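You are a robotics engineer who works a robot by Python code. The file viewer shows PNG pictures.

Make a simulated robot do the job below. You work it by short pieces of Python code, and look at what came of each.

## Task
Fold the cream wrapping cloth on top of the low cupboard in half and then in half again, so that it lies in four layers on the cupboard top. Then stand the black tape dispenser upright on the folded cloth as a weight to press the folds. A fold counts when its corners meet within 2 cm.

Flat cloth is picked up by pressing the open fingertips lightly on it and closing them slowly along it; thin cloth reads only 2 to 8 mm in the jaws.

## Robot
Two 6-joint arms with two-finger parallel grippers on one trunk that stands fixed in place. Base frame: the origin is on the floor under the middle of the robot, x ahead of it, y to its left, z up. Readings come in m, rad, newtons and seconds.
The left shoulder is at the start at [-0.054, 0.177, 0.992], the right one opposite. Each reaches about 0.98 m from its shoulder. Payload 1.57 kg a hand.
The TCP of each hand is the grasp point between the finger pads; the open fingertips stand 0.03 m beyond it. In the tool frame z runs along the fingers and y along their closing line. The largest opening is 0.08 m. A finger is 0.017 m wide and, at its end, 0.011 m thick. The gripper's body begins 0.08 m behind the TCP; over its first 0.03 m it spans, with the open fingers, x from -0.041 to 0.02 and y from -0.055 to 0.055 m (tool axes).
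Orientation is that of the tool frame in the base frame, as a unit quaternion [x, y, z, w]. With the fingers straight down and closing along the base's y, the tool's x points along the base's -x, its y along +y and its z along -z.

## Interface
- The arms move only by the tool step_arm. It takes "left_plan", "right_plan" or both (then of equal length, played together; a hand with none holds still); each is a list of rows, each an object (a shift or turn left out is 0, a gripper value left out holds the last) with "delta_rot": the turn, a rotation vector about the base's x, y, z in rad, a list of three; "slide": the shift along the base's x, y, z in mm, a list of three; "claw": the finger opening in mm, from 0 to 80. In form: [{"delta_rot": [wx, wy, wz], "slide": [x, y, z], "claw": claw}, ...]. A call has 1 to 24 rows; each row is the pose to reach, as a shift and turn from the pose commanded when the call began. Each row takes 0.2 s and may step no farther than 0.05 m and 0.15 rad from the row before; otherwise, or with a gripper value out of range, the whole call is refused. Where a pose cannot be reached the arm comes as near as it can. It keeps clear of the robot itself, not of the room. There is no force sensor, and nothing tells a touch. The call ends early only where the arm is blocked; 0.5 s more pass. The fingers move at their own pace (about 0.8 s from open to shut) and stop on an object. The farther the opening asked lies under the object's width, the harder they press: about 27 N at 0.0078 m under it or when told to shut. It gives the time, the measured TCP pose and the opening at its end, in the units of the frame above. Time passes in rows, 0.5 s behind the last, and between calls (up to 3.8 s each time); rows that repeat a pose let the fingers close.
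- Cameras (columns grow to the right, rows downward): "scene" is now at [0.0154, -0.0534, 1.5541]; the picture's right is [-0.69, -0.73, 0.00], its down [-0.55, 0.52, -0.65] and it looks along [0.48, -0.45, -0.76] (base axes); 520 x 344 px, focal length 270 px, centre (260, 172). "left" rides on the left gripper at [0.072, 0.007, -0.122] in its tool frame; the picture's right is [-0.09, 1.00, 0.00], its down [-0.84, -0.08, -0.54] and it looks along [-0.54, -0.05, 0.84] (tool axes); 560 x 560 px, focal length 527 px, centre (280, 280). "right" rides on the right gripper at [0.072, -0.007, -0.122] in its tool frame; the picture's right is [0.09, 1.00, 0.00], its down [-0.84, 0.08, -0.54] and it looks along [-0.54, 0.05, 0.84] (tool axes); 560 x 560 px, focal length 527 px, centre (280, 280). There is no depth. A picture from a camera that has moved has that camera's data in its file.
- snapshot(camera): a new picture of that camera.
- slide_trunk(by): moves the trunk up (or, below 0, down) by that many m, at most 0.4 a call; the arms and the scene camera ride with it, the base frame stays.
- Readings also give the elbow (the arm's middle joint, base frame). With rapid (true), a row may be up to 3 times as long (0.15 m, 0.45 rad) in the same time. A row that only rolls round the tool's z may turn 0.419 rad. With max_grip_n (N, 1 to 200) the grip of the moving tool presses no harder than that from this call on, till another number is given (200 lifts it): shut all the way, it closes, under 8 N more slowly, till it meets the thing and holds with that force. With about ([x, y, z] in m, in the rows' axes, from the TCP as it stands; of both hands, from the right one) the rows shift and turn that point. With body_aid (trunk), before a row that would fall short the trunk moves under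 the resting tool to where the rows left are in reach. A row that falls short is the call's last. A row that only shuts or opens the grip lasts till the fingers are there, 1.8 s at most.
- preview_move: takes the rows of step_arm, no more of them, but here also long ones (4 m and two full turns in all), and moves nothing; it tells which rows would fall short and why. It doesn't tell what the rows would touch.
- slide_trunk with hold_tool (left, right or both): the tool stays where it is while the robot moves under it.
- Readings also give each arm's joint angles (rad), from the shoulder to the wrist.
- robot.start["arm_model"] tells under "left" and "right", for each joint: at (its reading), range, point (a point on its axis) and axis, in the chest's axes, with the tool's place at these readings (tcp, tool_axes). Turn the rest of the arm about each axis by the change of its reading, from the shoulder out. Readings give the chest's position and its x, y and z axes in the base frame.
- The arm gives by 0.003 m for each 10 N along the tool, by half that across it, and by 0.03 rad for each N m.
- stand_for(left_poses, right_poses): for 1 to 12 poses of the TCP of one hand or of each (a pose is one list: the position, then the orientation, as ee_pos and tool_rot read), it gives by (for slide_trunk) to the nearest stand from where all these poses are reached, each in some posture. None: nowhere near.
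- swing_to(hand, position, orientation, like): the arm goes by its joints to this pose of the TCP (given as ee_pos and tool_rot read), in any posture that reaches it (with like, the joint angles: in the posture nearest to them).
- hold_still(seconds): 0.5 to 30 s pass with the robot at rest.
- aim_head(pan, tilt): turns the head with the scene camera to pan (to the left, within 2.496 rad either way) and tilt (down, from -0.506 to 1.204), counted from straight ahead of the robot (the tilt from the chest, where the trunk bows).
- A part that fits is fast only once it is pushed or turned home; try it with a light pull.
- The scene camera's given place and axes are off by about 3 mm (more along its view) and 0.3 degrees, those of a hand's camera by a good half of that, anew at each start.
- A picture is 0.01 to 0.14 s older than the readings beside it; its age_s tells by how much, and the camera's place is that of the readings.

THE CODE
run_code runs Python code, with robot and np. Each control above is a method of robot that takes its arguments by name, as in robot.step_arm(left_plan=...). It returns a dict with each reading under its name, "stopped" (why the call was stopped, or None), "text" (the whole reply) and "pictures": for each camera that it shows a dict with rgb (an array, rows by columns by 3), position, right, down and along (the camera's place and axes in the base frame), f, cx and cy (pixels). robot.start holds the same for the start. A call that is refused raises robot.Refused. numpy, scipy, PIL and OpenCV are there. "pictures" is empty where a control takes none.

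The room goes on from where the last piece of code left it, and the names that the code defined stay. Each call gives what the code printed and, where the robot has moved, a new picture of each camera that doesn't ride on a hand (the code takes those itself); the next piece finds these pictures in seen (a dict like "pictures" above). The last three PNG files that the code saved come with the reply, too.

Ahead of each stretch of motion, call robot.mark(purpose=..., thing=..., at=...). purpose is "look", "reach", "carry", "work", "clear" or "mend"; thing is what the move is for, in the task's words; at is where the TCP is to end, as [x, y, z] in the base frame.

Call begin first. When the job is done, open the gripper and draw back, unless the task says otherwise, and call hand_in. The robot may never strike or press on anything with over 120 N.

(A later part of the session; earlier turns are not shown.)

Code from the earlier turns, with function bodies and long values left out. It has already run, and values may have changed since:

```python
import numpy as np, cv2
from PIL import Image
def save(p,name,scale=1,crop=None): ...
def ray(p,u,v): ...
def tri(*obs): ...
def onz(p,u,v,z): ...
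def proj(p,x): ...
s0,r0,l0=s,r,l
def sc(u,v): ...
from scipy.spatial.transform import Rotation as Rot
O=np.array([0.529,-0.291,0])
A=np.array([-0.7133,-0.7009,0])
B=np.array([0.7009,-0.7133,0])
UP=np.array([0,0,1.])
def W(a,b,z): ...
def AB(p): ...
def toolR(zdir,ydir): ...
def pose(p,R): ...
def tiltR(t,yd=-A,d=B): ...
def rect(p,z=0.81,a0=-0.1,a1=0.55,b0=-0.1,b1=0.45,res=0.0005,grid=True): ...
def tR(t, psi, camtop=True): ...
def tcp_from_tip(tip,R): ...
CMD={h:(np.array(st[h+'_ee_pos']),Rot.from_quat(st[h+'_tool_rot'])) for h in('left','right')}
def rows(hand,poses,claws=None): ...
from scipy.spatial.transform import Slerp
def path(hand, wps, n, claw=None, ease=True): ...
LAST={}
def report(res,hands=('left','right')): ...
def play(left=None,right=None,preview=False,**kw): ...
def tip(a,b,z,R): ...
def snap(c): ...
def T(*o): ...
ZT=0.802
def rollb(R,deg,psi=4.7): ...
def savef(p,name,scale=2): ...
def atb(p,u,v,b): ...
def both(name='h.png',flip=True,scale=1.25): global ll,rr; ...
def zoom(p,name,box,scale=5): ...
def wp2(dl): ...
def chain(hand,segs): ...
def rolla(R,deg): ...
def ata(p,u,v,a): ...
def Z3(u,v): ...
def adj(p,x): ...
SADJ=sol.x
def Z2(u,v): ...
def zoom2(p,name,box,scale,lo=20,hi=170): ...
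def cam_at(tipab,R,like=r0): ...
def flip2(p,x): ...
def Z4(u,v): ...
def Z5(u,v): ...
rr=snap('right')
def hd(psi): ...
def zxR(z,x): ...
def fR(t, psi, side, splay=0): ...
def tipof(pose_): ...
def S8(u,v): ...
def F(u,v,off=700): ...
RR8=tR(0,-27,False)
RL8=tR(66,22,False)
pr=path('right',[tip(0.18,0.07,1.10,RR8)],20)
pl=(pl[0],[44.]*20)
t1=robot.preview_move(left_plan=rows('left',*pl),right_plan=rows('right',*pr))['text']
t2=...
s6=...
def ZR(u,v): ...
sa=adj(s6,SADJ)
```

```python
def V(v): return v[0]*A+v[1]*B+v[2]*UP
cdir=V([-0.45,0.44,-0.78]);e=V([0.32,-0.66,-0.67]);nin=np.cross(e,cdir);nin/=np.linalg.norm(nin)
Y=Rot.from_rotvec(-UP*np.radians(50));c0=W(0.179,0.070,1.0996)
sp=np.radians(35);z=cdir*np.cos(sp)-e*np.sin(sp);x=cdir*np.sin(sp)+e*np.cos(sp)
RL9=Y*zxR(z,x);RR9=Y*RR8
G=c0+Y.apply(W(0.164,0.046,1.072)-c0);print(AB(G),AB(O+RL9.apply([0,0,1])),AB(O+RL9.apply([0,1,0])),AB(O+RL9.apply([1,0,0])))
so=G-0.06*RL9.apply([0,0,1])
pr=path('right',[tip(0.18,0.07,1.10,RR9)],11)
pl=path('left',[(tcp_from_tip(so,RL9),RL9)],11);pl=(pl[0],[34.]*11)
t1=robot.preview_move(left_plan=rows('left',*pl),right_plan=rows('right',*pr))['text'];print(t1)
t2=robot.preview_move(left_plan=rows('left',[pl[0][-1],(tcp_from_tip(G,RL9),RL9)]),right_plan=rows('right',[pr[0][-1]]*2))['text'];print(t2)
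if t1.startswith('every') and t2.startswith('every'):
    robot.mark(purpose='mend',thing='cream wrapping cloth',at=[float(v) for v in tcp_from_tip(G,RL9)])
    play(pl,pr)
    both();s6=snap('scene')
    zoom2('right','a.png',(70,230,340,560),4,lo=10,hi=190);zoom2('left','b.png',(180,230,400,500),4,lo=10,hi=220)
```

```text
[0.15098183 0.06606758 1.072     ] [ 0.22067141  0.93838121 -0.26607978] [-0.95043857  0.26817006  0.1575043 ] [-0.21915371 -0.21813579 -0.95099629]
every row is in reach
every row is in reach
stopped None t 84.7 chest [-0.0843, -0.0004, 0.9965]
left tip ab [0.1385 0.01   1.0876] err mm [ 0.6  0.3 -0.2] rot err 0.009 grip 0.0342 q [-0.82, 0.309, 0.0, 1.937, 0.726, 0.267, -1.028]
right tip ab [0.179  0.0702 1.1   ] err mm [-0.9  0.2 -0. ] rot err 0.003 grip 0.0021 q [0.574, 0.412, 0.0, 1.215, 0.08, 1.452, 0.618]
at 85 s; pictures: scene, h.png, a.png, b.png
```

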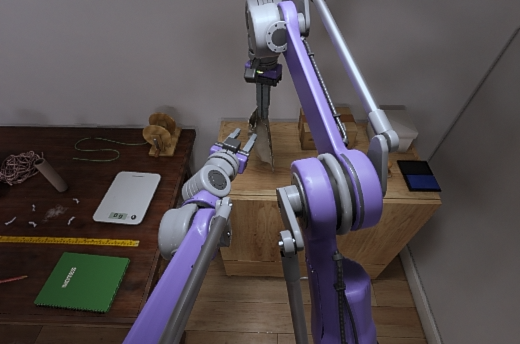

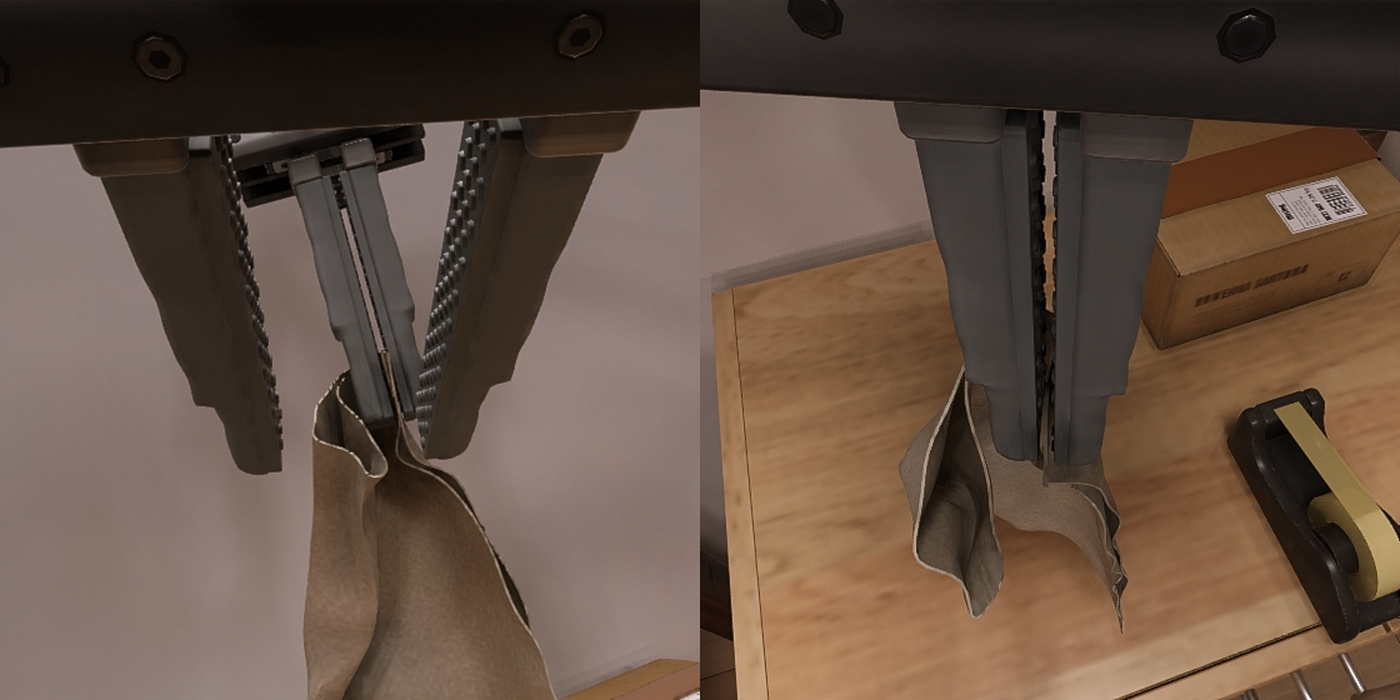

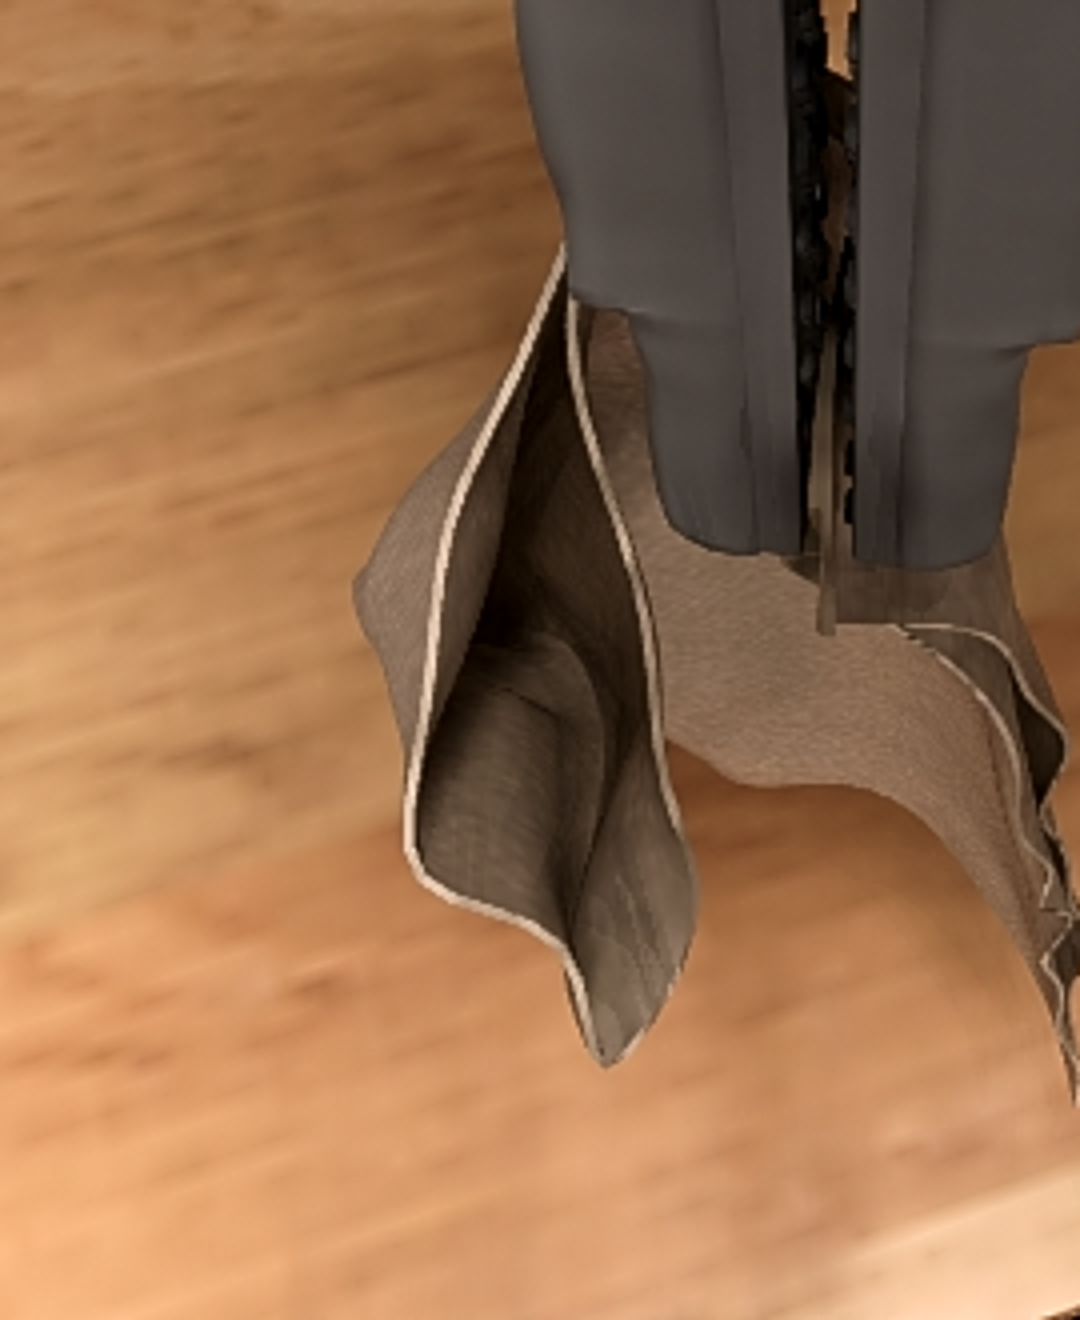

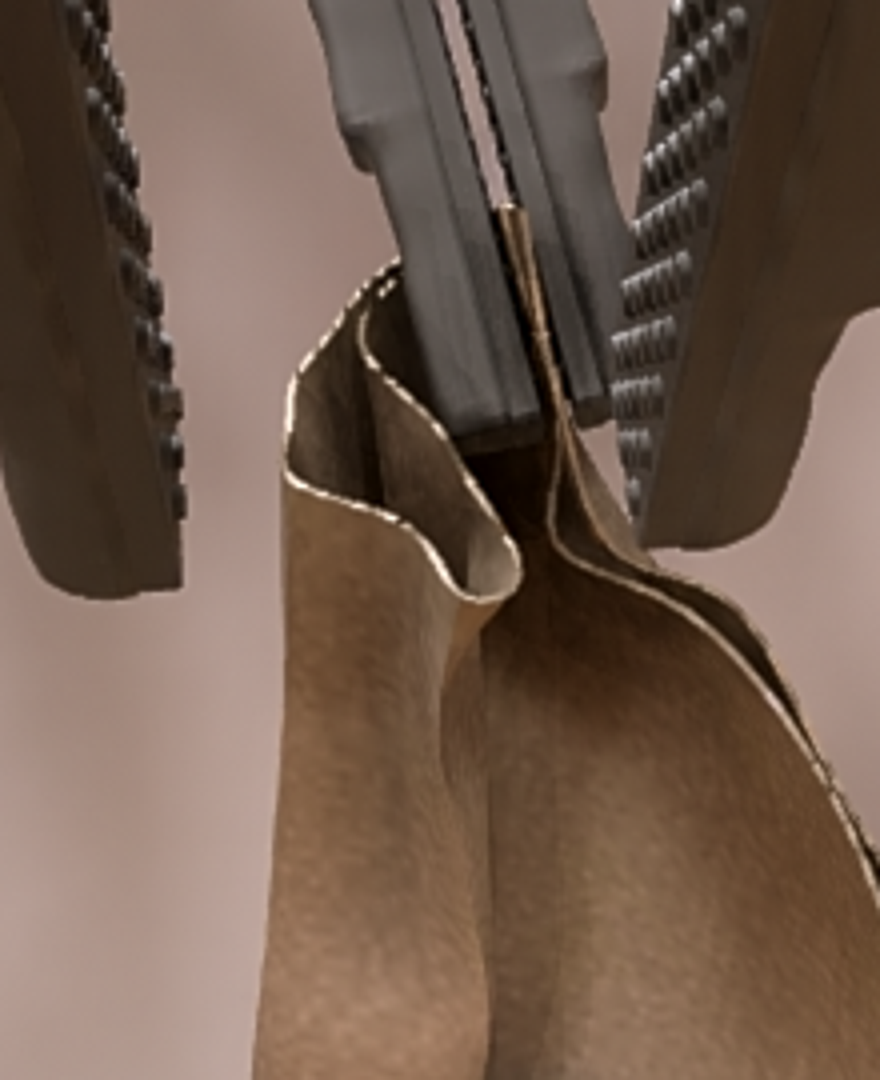

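```python
def ZL(u,v): return 560-(180+u/4),560-(230+v/4)
res=LAST['r'];P=np.array(res['left_ee_pos']);R=Rot.from_quat(res['left_tool_rot'])
pp={}
for nm,a,b in(('round',(412,868),(288,478)),('valley',(565,945),(412,525)),('sharp',(607,1065),(470,600)),('bulge',(697,900),(520,570)),('inner',(655,680),(440,430)),('inner2',(590,430),(362,335)),('outer',(445,540),(295,375)),('hair',(562,260),(370,285))):
    x,e_=tri((rr,*ZR(*a)),(ll,*ZL(*b)));pp[nm]=x;print(nm,AB(x).round(4),e_,'tool mm from tip',((R.inv().apply(x-P)-[0,0,0.03])*1000).round(1))
D_=lambda *k: round(sum(np.linalg.norm(pp[a]-pp[b]) for a,b in zip(k,k[1:]))*1000,1)
print(D_('hair','outer','round'),D_('round','valley'),D_('valley','sharp'),D_('sharp','bulge','inner','inner2','hair'))
print('right tip in left tool',((R.inv().apply(W(0.179,0.0702,1.1)-P)-[0,0,0.03])*1000).round(1))
```

```text
round [0.1397 0.0502 1.0962] [0.0005, 0.0005] tool mm from tip [-17.4  11.1  35.5]
valley [0.1485 0.0434 1.0883] [0.0005, 0.0005] tool mm from tip [-10.4  -0.3  33.4]
sharp [0.1493 0.036  1.0796] [0.0008, 0.0008] tool mm from tip [-0.6 -4.4 28.9]
bulge [0.1589 0.0452 1.0822] [0.0004, 0.0004] tool mm from tip [ -7.2 -10.5  39. ]
inner [0.1596 0.0574 1.0994] [0.0, 0.0] tool mm from tip [-26.4  -5.3  45.9]
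inner2 [0.1593 0.0715 1.1142] [0.0005, 0.0005] tool mm from tip [-43.6   1.1  55.1]
outer [0.1483 0.0678 1.1102] [0.0006, 0.0006] tool mm from tip [-36.5  10.   50.2]
hair [0.1626 0.0803 1.1222] [0.0017, 0.0017] tool mm from tip [-53.8   1.7  61.8]
46.6 13.6 11.5 67.4
right tip in left tool [-34.  -20.1  62.1]
at 85 s; pictures: none, as the robot has not moved
```

```python
p0,R0=CMD['left']
G=tipof(CMD['left'])+R0.apply([-0.004,0.0005,0.052])
pl=chain('left',[([(tcp_from_tip(G,R0),R0)],7,28),([(tcp_from_tip(G,R0)+1e-5,R0)],5,0)])
pl=(pl[0],[28.]*7+pl[1][7:])
robot.mark(purpose='mend',thing='cream wrapping cloth',at=[float(v) for v in pl[0][-1][0]])
play(pl,None)
both();s6=snap('scene')
zoom2('right','a.png',(70,230,340,560),4,lo=10,hi=190);zoom2('left','b.png',(180,230,400,500),4,lo=10,hi=220)
```

```text
stopped None t 88.8 chest [-0.0843, -0.0004, 0.9966]
left tip ab [0.1494 0.0604 1.0767] err mm [-0.4  0.9 -1.4] rot err 0.005 grip 0.0021 q [-0.836, 0.457, 0.0, 1.902, 0.7, 0.25, -1.002]
right tip ab [0.1791 0.0702 1.0999] err mm [-0.9  0.2 -0.1] rot err 0.0 grip 0.0021 q [0.574, 0.412, 0.0, 1.215, 0.079, 1.452, 0.616]
at 90 s; pictures: scene, h.png, a.png, b.png
```

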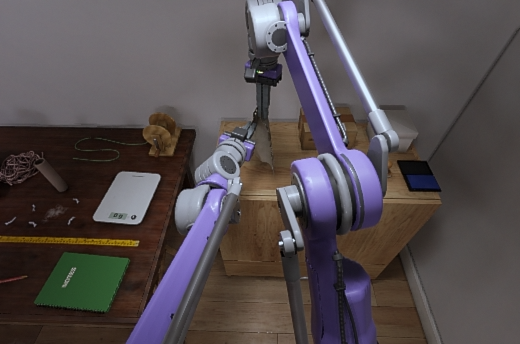

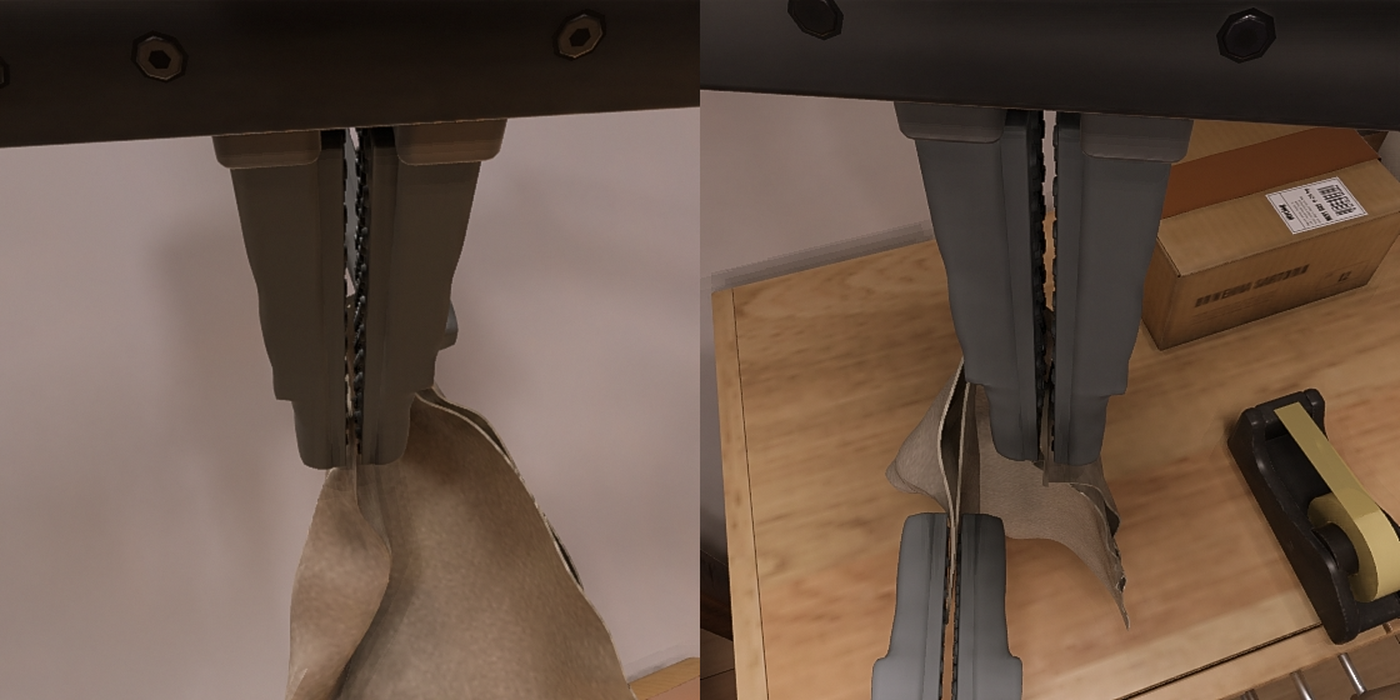

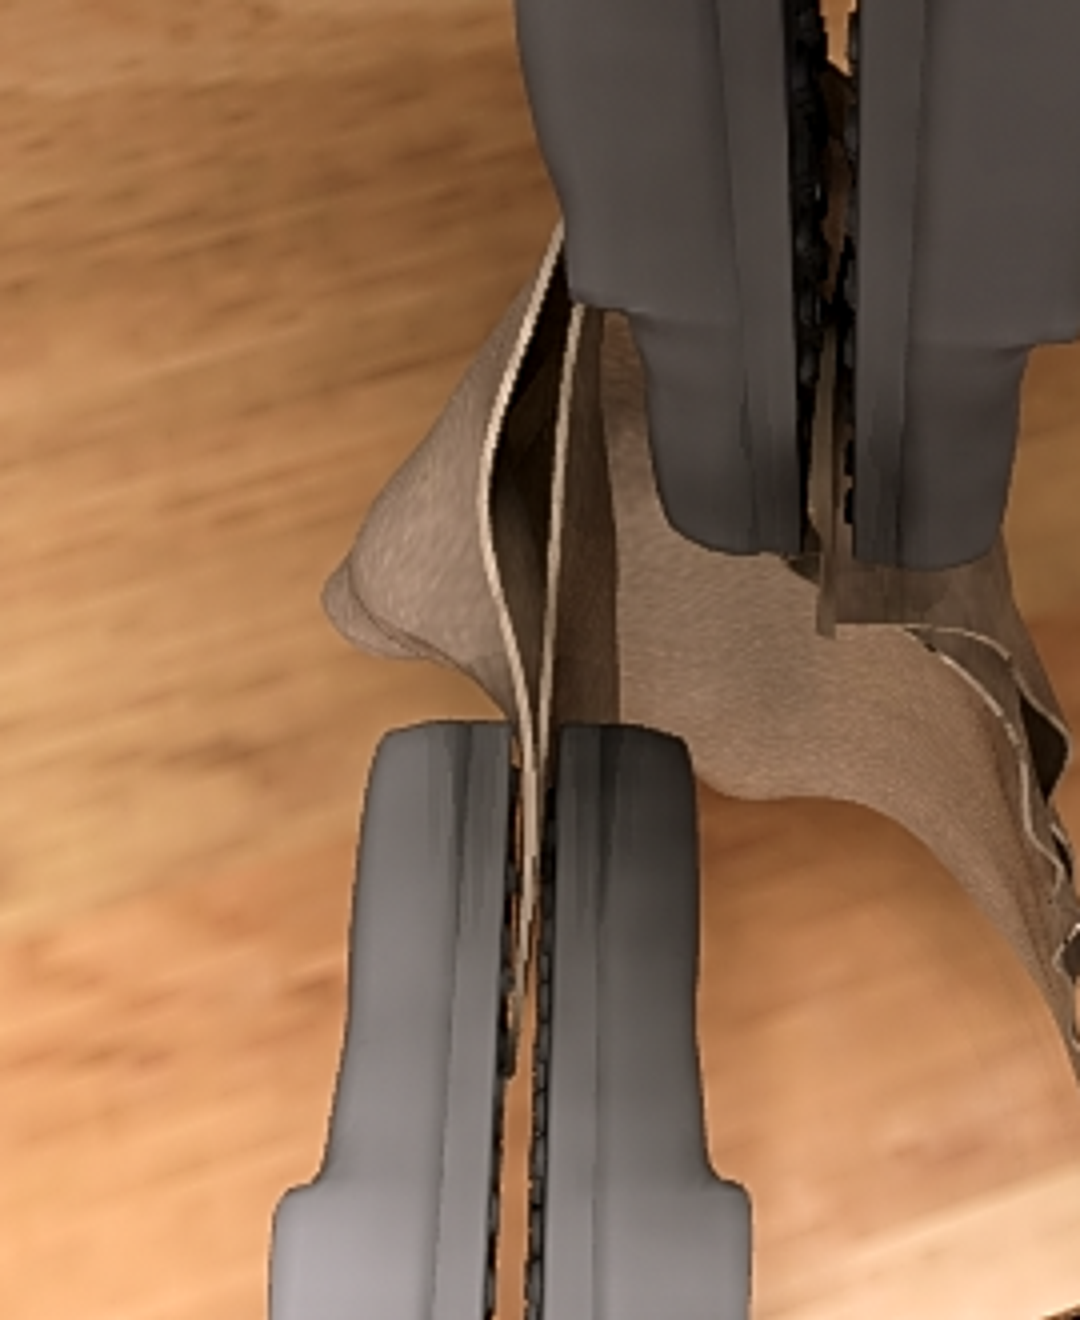

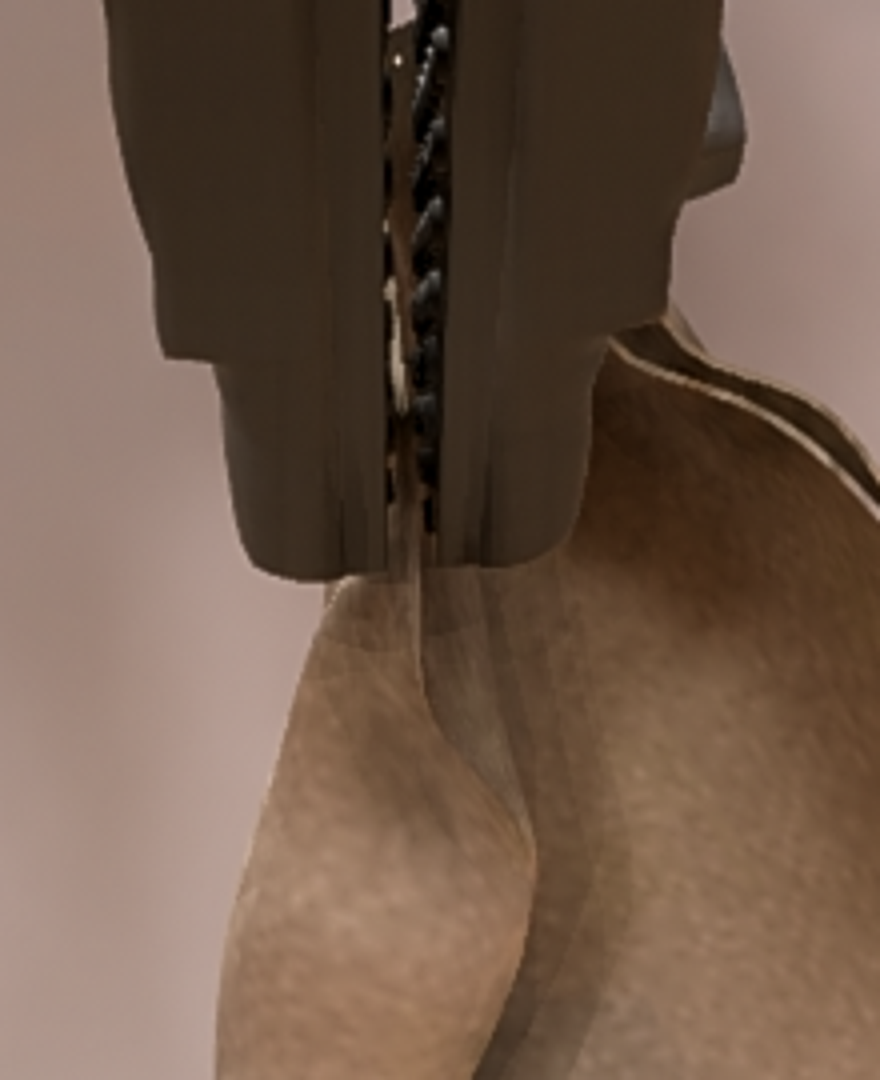

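```python
RRa=fR(55,0,+1,0);RLa=fR(55,0,-1,25)
print(AB(O+RLa.apply([0,0,1])).round(2),AB(O+RLa.apply([1,0,0])).round(2))
pr=path('right',[tip(0.195,0.01,1.065,RRa)],22);pl=path('left',[tip(0.119,0.01,1.065,RLa)],22)
t1=robot.preview_move(left_plan=rows('left',*pl),right_plan=rows('right',*pr))['text'];print(t1)
L=[pl[0][10],pl[0][-1],tip(0.119,0.155,0.96,fR(65,0,-1,22)),tip(0.119,0.155,0.91,fR(65,0,-1,22)),tip(0.119,0.06,0.83,fR(50,0,-1,25))]
R_=[pr[0][10],pr[0][-1],tip(0.195,0.155,0.96,fR(65,0,1,0)),tip(0.195,0.155,0.91,fR(65,0,1,0)),tip(0.195,0.06,0.83,fR(50,0,1,0))]
t2=robot.preview_move(left_plan=rows('left',L),right_plan=rows('right',R_))['text'];print(t2)
for i in range(1,22,4):
    print(AB(tipof(pl[0][i])).round(3),AB(tipof(pr[0][i])).round(3),'Rcam',AB(pr[0][i][0]+pr[0][i][1].apply([0.072,0,-0.122])).round(3),'Lbody',AB(pl[0][i][0]+pl[0][i][1].apply([-0.02,0,-0.1])).round(3),'Rbody',AB(pr[0][i][0]+pr[0][i][1].apply([-0.02,0,-0.1])).round(3))
```

```text
[ 0.42  0.74 -0.52] [-0.91  0.35 -0.24]
every row is in reach
every row is in reach
[0.148 0.057 1.078] [0.182 0.066 1.097] Rcam [ 0.153 -0.008  1.245] Lbody [ 0.122 -0.06   1.132] Rbody [0.182 0.08  1.228]
[0.144 0.049 1.076] [0.189 0.056 1.09 ] Rcam [ 0.164 -0.042  1.225] Lbody [ 0.114 -0.066  1.132] Rbody [0.165 0.053 1.219]
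[0.138 0.038 1.073] [0.194 0.044 1.082] Rcam [ 0.187 -0.077  1.198] Lbody [ 0.104 -0.074  1.133] Rbody [0.152 0.011 1.202]
[0.131 0.027 1.07 ] [0.197 0.032 1.075] Rcam [ 0.219 -0.102  1.175] Lbody [ 0.094 -0.082  1.135] Rbody [ 0.152 -0.035  1.179]
[0.124 0.017 1.067] [0.196 0.019 1.069] Rcam [ 0.248 -0.113  1.159] Lbody [ 0.087 -0.089  1.136] Rbody [ 0.162 -0.074  1.156]
[0.119 0.01  1.065] [0.195 0.01  1.065] Rcam [ 0.267 -0.115  1.152] Lbody [ 0.082 -0.093  1.137] Rbody [ 0.175 -0.096  1.14 ]
at 90 s; pictures: scene
```

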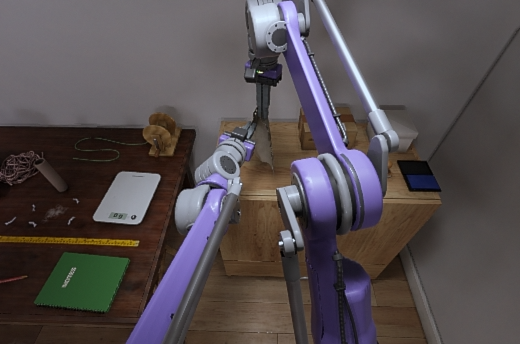

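```python
RLm=Rot.from_rotvec(-UP*np.radians(12))*Slerp([0,1],Rot.concatenate([CMD['left'][1],RLa]))(0.5)
pr=path('right',[tip(0.19,0.045,1.085,tR(0,-50,False)),tip(0.195,0.01,1.065,RRa)],24)
PL,_=path('left',[tip(0.134,0.038,1.072,RLm),tip(0.119,0.01,1.065,RLa)],24)
t1=robot.preview_move(left_plan=rows('left',PL),right_plan=rows('right',*pr))['text'];print(t1)
dd=[np.linalg.norm(tipof(a)-tipof(b)) for a,b in zip(PL,pr[0])];print(np.round(dd,3))
st_=max((pr[0][i+1][1]*pr[0][i][1].inv()).magnitude() for i in range(23));print(st_)
if t1.startswith('every') and max(dd)<0.079 and st_<0.15:
    robot.mark(purpose='work',thing='cream wrapping cloth',at=[float(v) for v in pr[0][-1][0]])
    play((PL,None),pr)
    both(flip=False);s6=snap('scene');save(s6,'s.png',6,(180,100,340,240))
```

```text
every row is in reach
[0.04  0.041 0.042 0.043 0.044 0.045 0.047 0.048 0.05  0.051 0.053 0.055
 0.058 0.061 0.064 0.067 0.069 0.071 0.072 0.074 0.074 0.075 0.076 0.076]
0.1271567651319007
stopped None t 94.8 chest [-0.0843, -0.0004, 0.9966]
left tip ab [0.119  0.0109 1.0643] err mm [-0.2  1.  -0.7] rot err 0.008 grip 0.0021 q [-0.698, 0.401, 0.0, 1.737, 0.749, 0.719, -2.325]
right tip ab [0.1939 0.0083 1.0635] err mm [-1.  -1.6 -1.4] rot err 0.004 grip 0.002 q [0.386, -0.339, 0.0, 1.782, -0.541, 0.607, -0.82]
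at 96 s; pictures: scene, h.png, s.png
```

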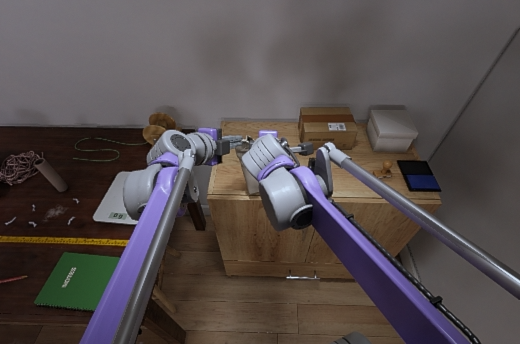

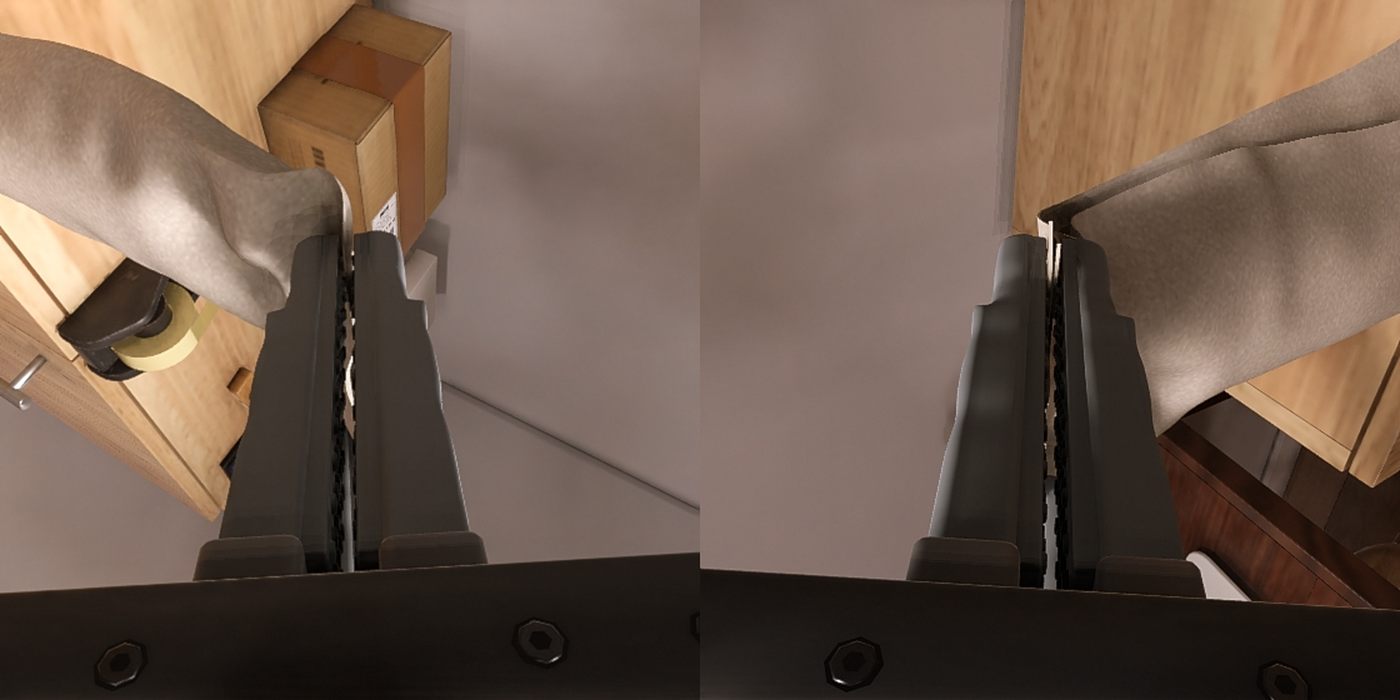

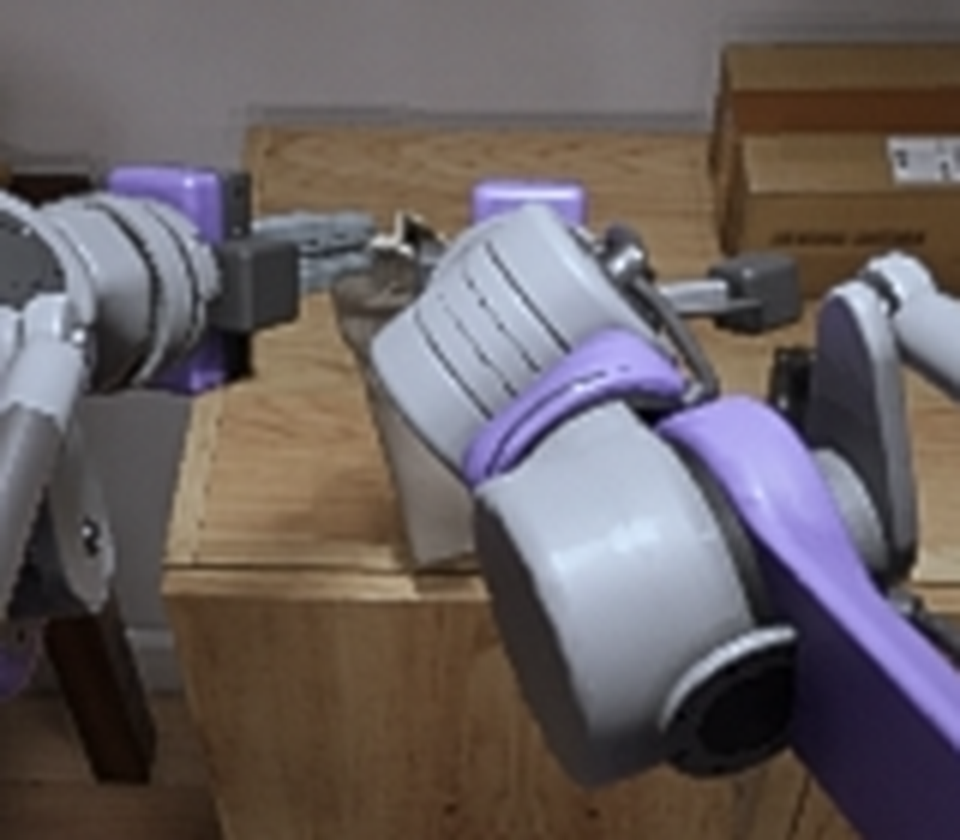

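```python
sa=adj(s6,SADJ)
ims=np.mean([snap('scene')['rgb'].astype(float) for _ in range(8)],0)
im=np.array(Image.fromarray(ims.astype(np.uint8)).crop((225,125,275,205)).resize((800,1280),Image.LANCZOS)).astype(float)
im=np.ascontiguousarray((255*(im/255)**0.75).astype(np.uint8))
for x in((0.119,0.011,1.064),(0.194,0.008,1.0635),(0.10,0.025,0.835),(0.15,0.025,0.835),(0.10,0.0,0.835),(0.10,0.05,0.835)):
    q=(proj(sa,W(*x))-[225,125])*16;cv2.circle(im,(int(q[0]),int(q[1])),5,(255,0,0),-1)
Image.fromarray(im).save('a.png')
save(rr,'b.png',3,(230,0,560,380));save(ll,'c.png',3,(0,0,330,380))
```

```text
at 96 s; pictures: a.png, b.png, c.png
```

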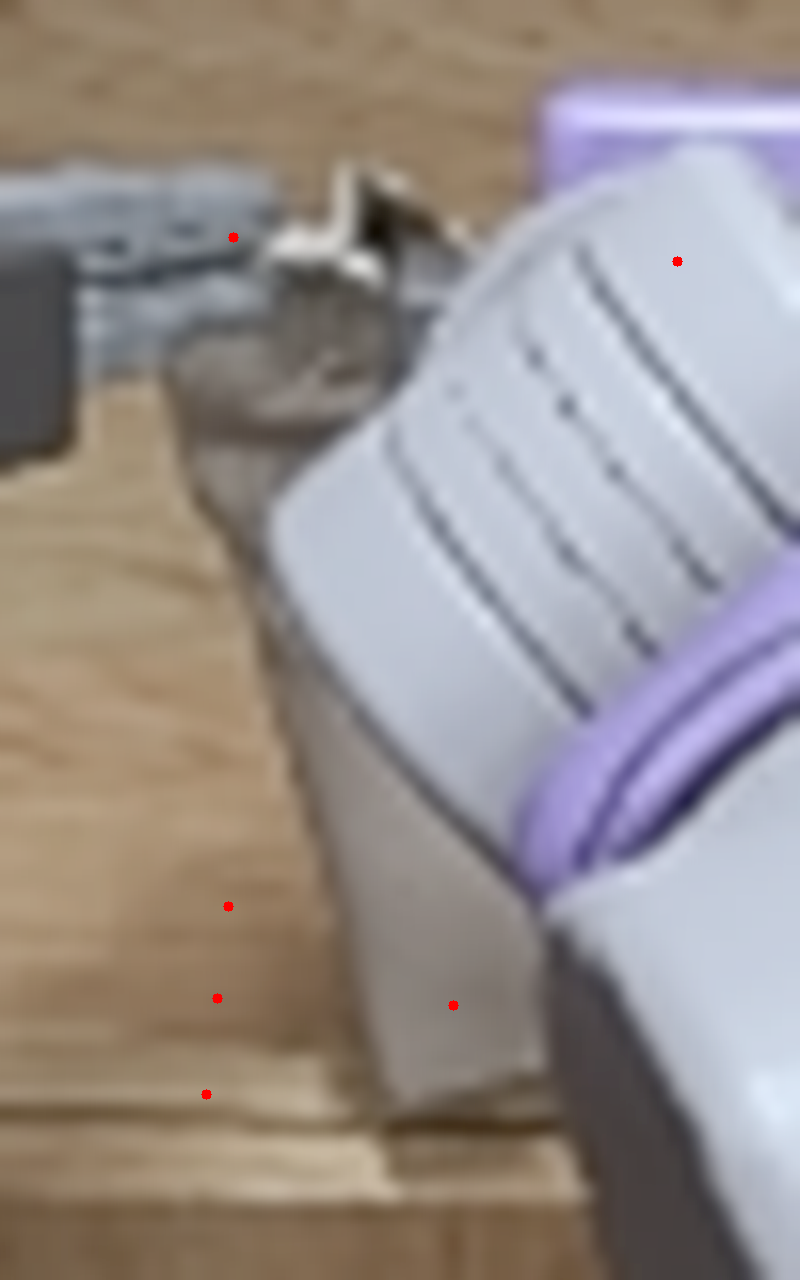

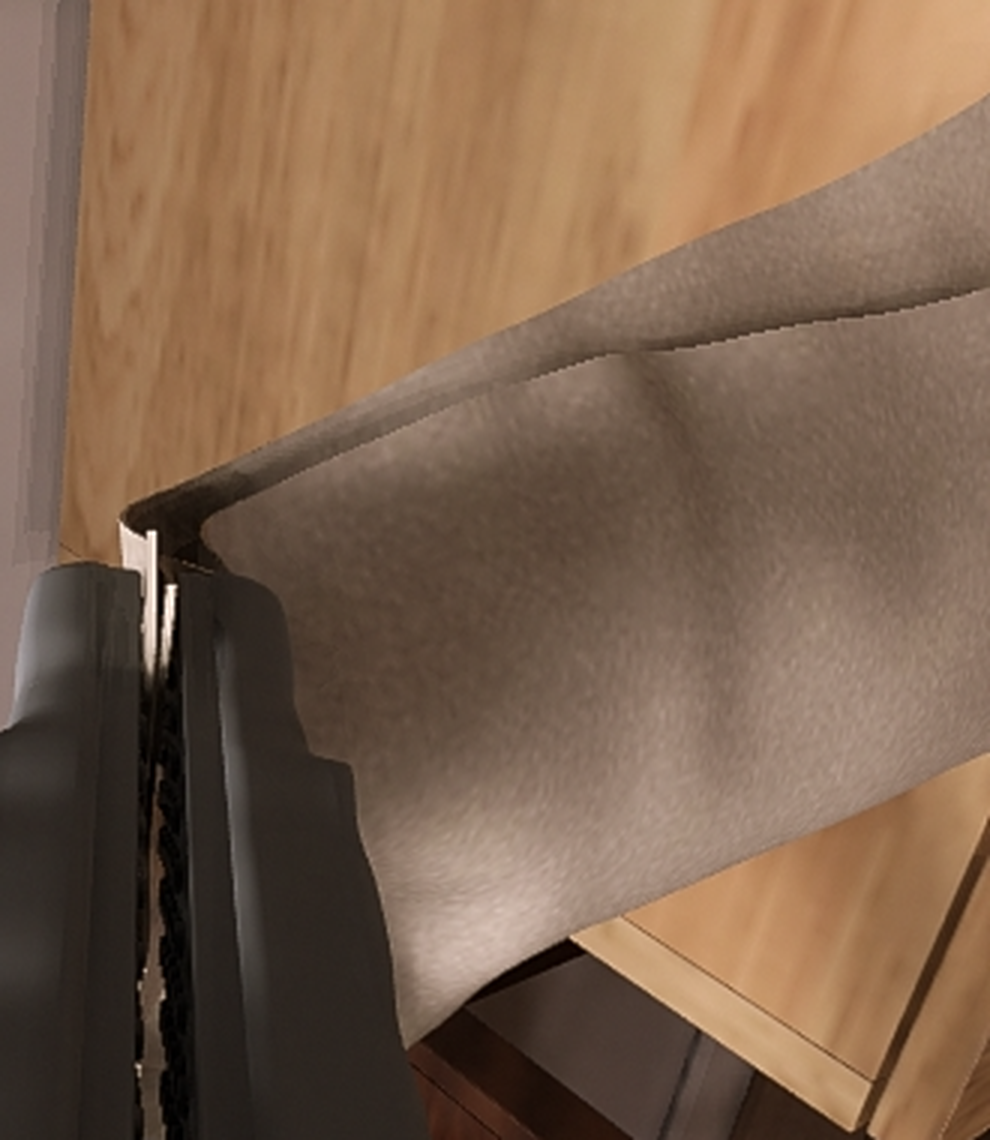

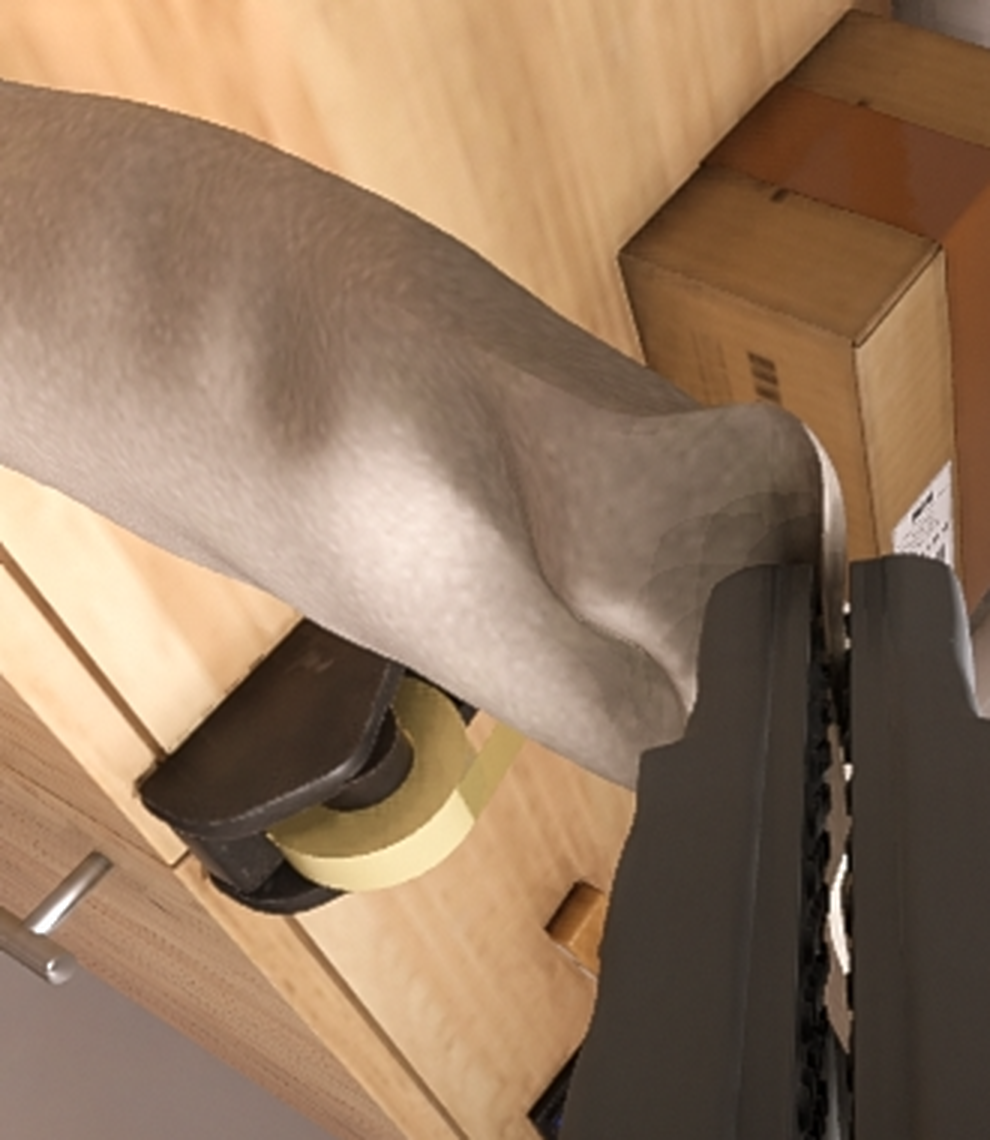

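```python
def camL_at(tipab,R):
    p,_=tip(*tipab,R);R0=Rot.from_quat(robot.start['left_tool_rot']);p0=np.array(robot.start['left_ee_pos'])
    D=R*R0.inv();q=dict(l0)
    for k in('right','down','along'): q[k]=D.apply(l0[k])
    q['position']=p+D.apply(l0['position']-p0);return q
cr=cam_at((0.179,0.0702,1.1),RR9);cl=camL_at((0.1385,0.01,1.0876),RL9)
tp=W(0.179,0.0702,1.1)
x,e_=tri((cr,*ZR(826,633)),(cl,*ZL(510,208)));print((RR9.inv().apply(x-tp)*1000).round(1),e_)
# first left view, corner flap beside the right finger
cl0=camL_at((0.0993,-0.0485,1.0792),RL8);tp0=W(0.1789,0.0702,1.0996)
for nm,(u,v) in dict(corner=(626,138),edge=(525,115),side=(596,285),inner=(580,128)).items():
    o,d=ray(cl0,560-(220+u/5),560-(250+v/5));n_=RR8.apply([0,1,0]);t=((tp0-o)@n_)/(d@n_);print(nm,(RR8.inv().apply(o+t*d-tp0)*1000).round(1))
```

```text
[ 20.6  -0.4 -20.2] [0.001, 0.001]
corner [ 21.1   0.  -19.3]
edge [  7.8   0.  -24.2]
side [15.2 -0.  -3.2]
inner [ 15.1  -0.  -21.4]
at 96 s; pictures: none, as the robot has not moved
```

```python
RRb=fR(8,0,+1,-13);RLb=fR(52,0,-1,30)
pr=path('right',[tip(0.214,0.018,1.052,RRb)],10);pl=path('left',[tip(0.125,0.012,1.062,RLb)],10)
t1=robot.preview_move(left_plan=rows('left',*pl),right_plan=rows('right',*pr))['text'];print(t1)
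if t1.startswith('every'):
    robot.mark(purpose='work',thing='cream wrapping cloth',at=[float(v) for v in pr[0][-1][0]])
    play(pl,pr)
    both(flip=False);s6=snap('scene');save(s6,'s.png',7,(190,100,330,230))
```

```text
every row is in reach
stopped None t 97.9 chest [-0.0842, -0.0005, 0.9966]
left tip ab [0.1244 0.0132 1.0625] err mm [-0.5  1.1  0.5] rot err 0.004 grip 0.0021 q [-0.682, 0.45, 0.0, 1.703, 0.801, 0.82, -2.353]
right tip ab [0.2126 0.0156 1.0521] err mm [-1.4 -2.4  0.2] rot err 0.005 grip 0.0021 q [0.475, 0.14, 0.0, 1.497, -0.199, 1.391, -1.203]
at 98 s; pictures: scene, h.png, s.png
```

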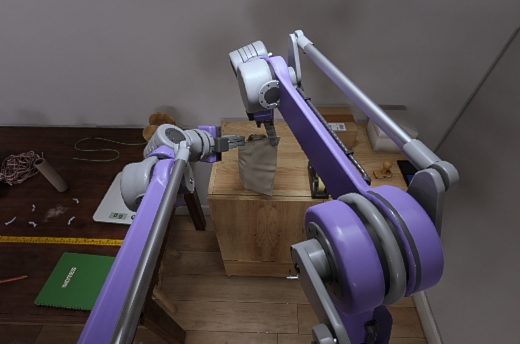

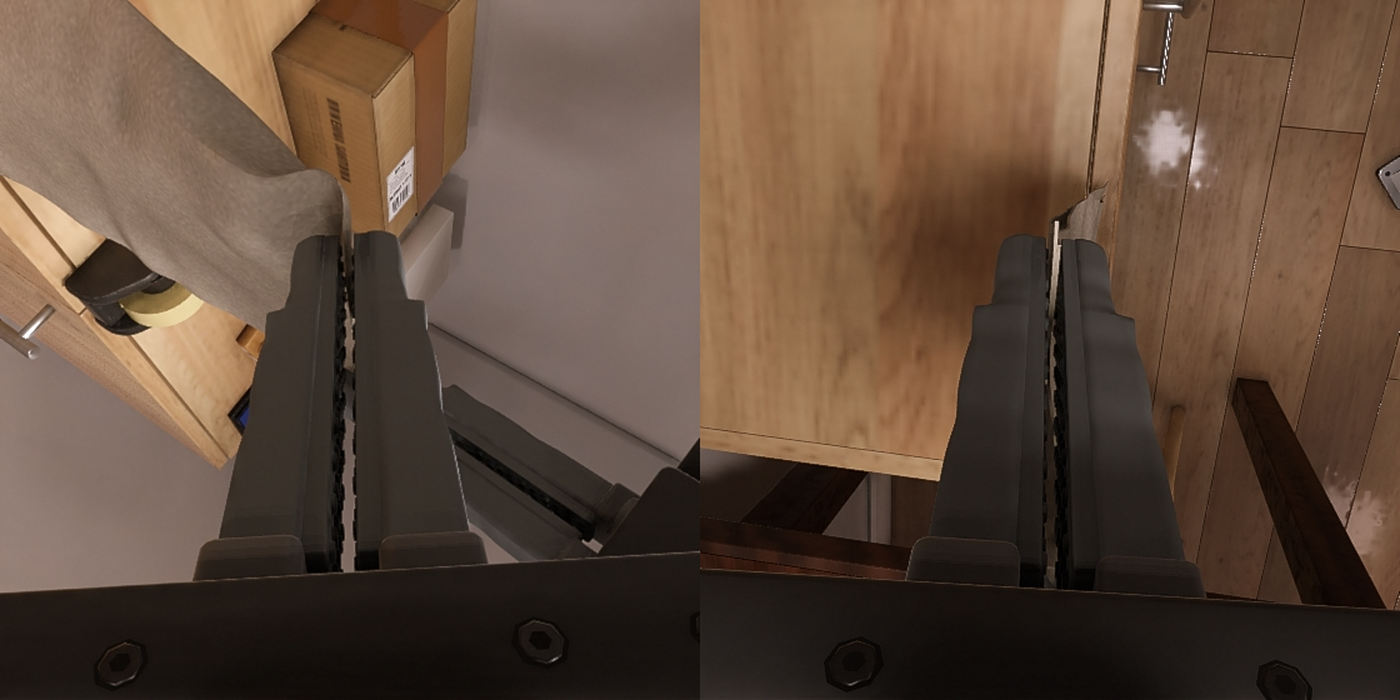

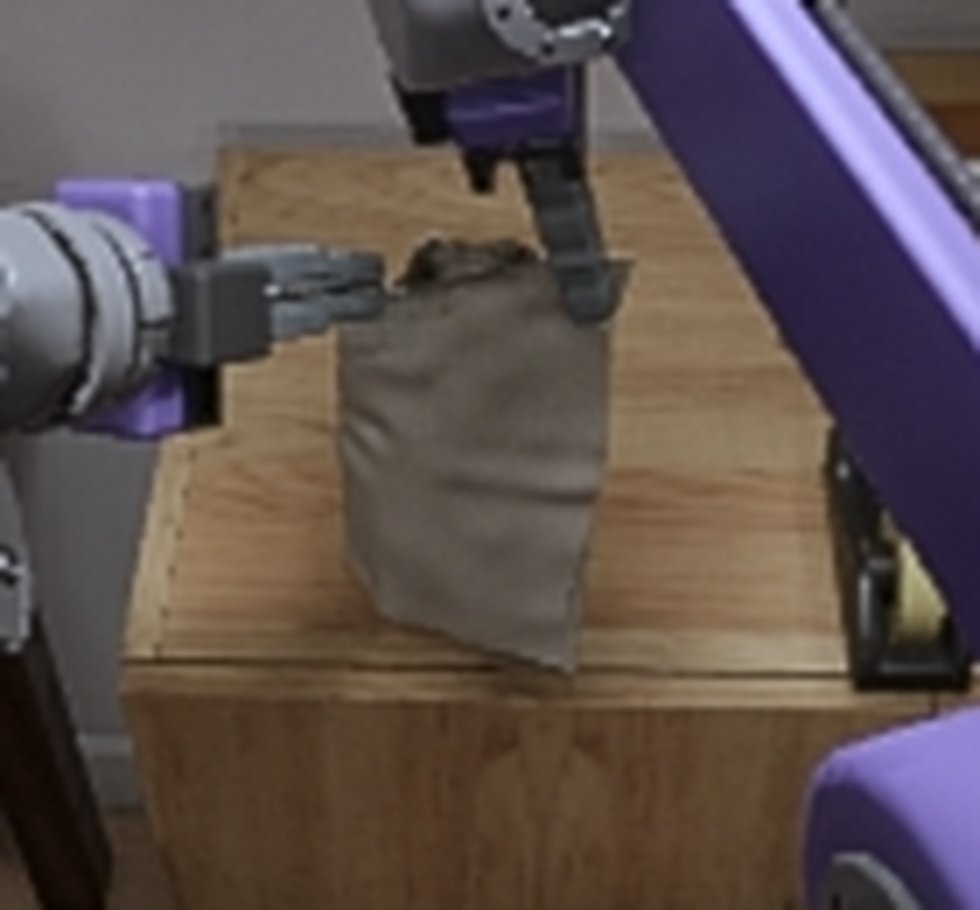

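```python
RRc=fR(5,0,+1,-11);RLc=fR(63,0,-1,24)
def mix(R0,R1,u): return Slerp([0,1],Rot.concatenate([R0,R1]))(u)
st=[(0.04,1.032,0.15),(0.085,1.003,0.5),(0.125,0.968,0.85),(0.148,0.938,1.0)]
L=[tip(0.125,b-0.003,z+0.009,mix(RLb,RLc,u)) for b,z,u in st];R_=[tip(0.214,b,z,mix(RRb,RRc,u)) for b,z,u in st]
pl=path('left',L,16);pr=path('right',R_,16)
t1=robot.preview_move(left_plan=rows('left',*pl),right_plan=rows('right',*pr))['text'];print(t1)
if t1.startswith('every'):
    robot.mark(purpose='work',thing='cream wrapping cloth',at=[float(v) for v in pr[0][-1][0]])
    play(pl,pr)
    both(flip=False);s6=snap('scene');save(s6,'s.png',7,(190,100,330,230))
    kw=dict(z=ZT+0.001,a0=0.03,a1=0.30,b0=-0.02,b1=0.22,res=0.0004)
    Image.fromarray(np.hstack([rect(p,**kw) for p in(rr,adj(s6,SADJ))])).save('c.png')
```

```text
every row is in reach
stopped None t 101.8 chest [-0.0844, -0.0003, 0.9966]
left tip ab [0.1259 0.1459 0.9469] err mm [ 0.8  1.  -0.1] rot err 0.006 grip 0.0021 q [-0.712, 0.913, 0.0, 1.822, 0.874, 0.613, -2.48]
right tip ab [0.2126 0.1473 0.9374] err mm [-1.4 -0.6 -0.6] rot err 0.006 grip 0.0021 q [0.55, 0.609, 0.0, 1.62, -0.134, 1.419, -1.297]
at 102 s; pictures: scene, h.png, s.png, c.png
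```

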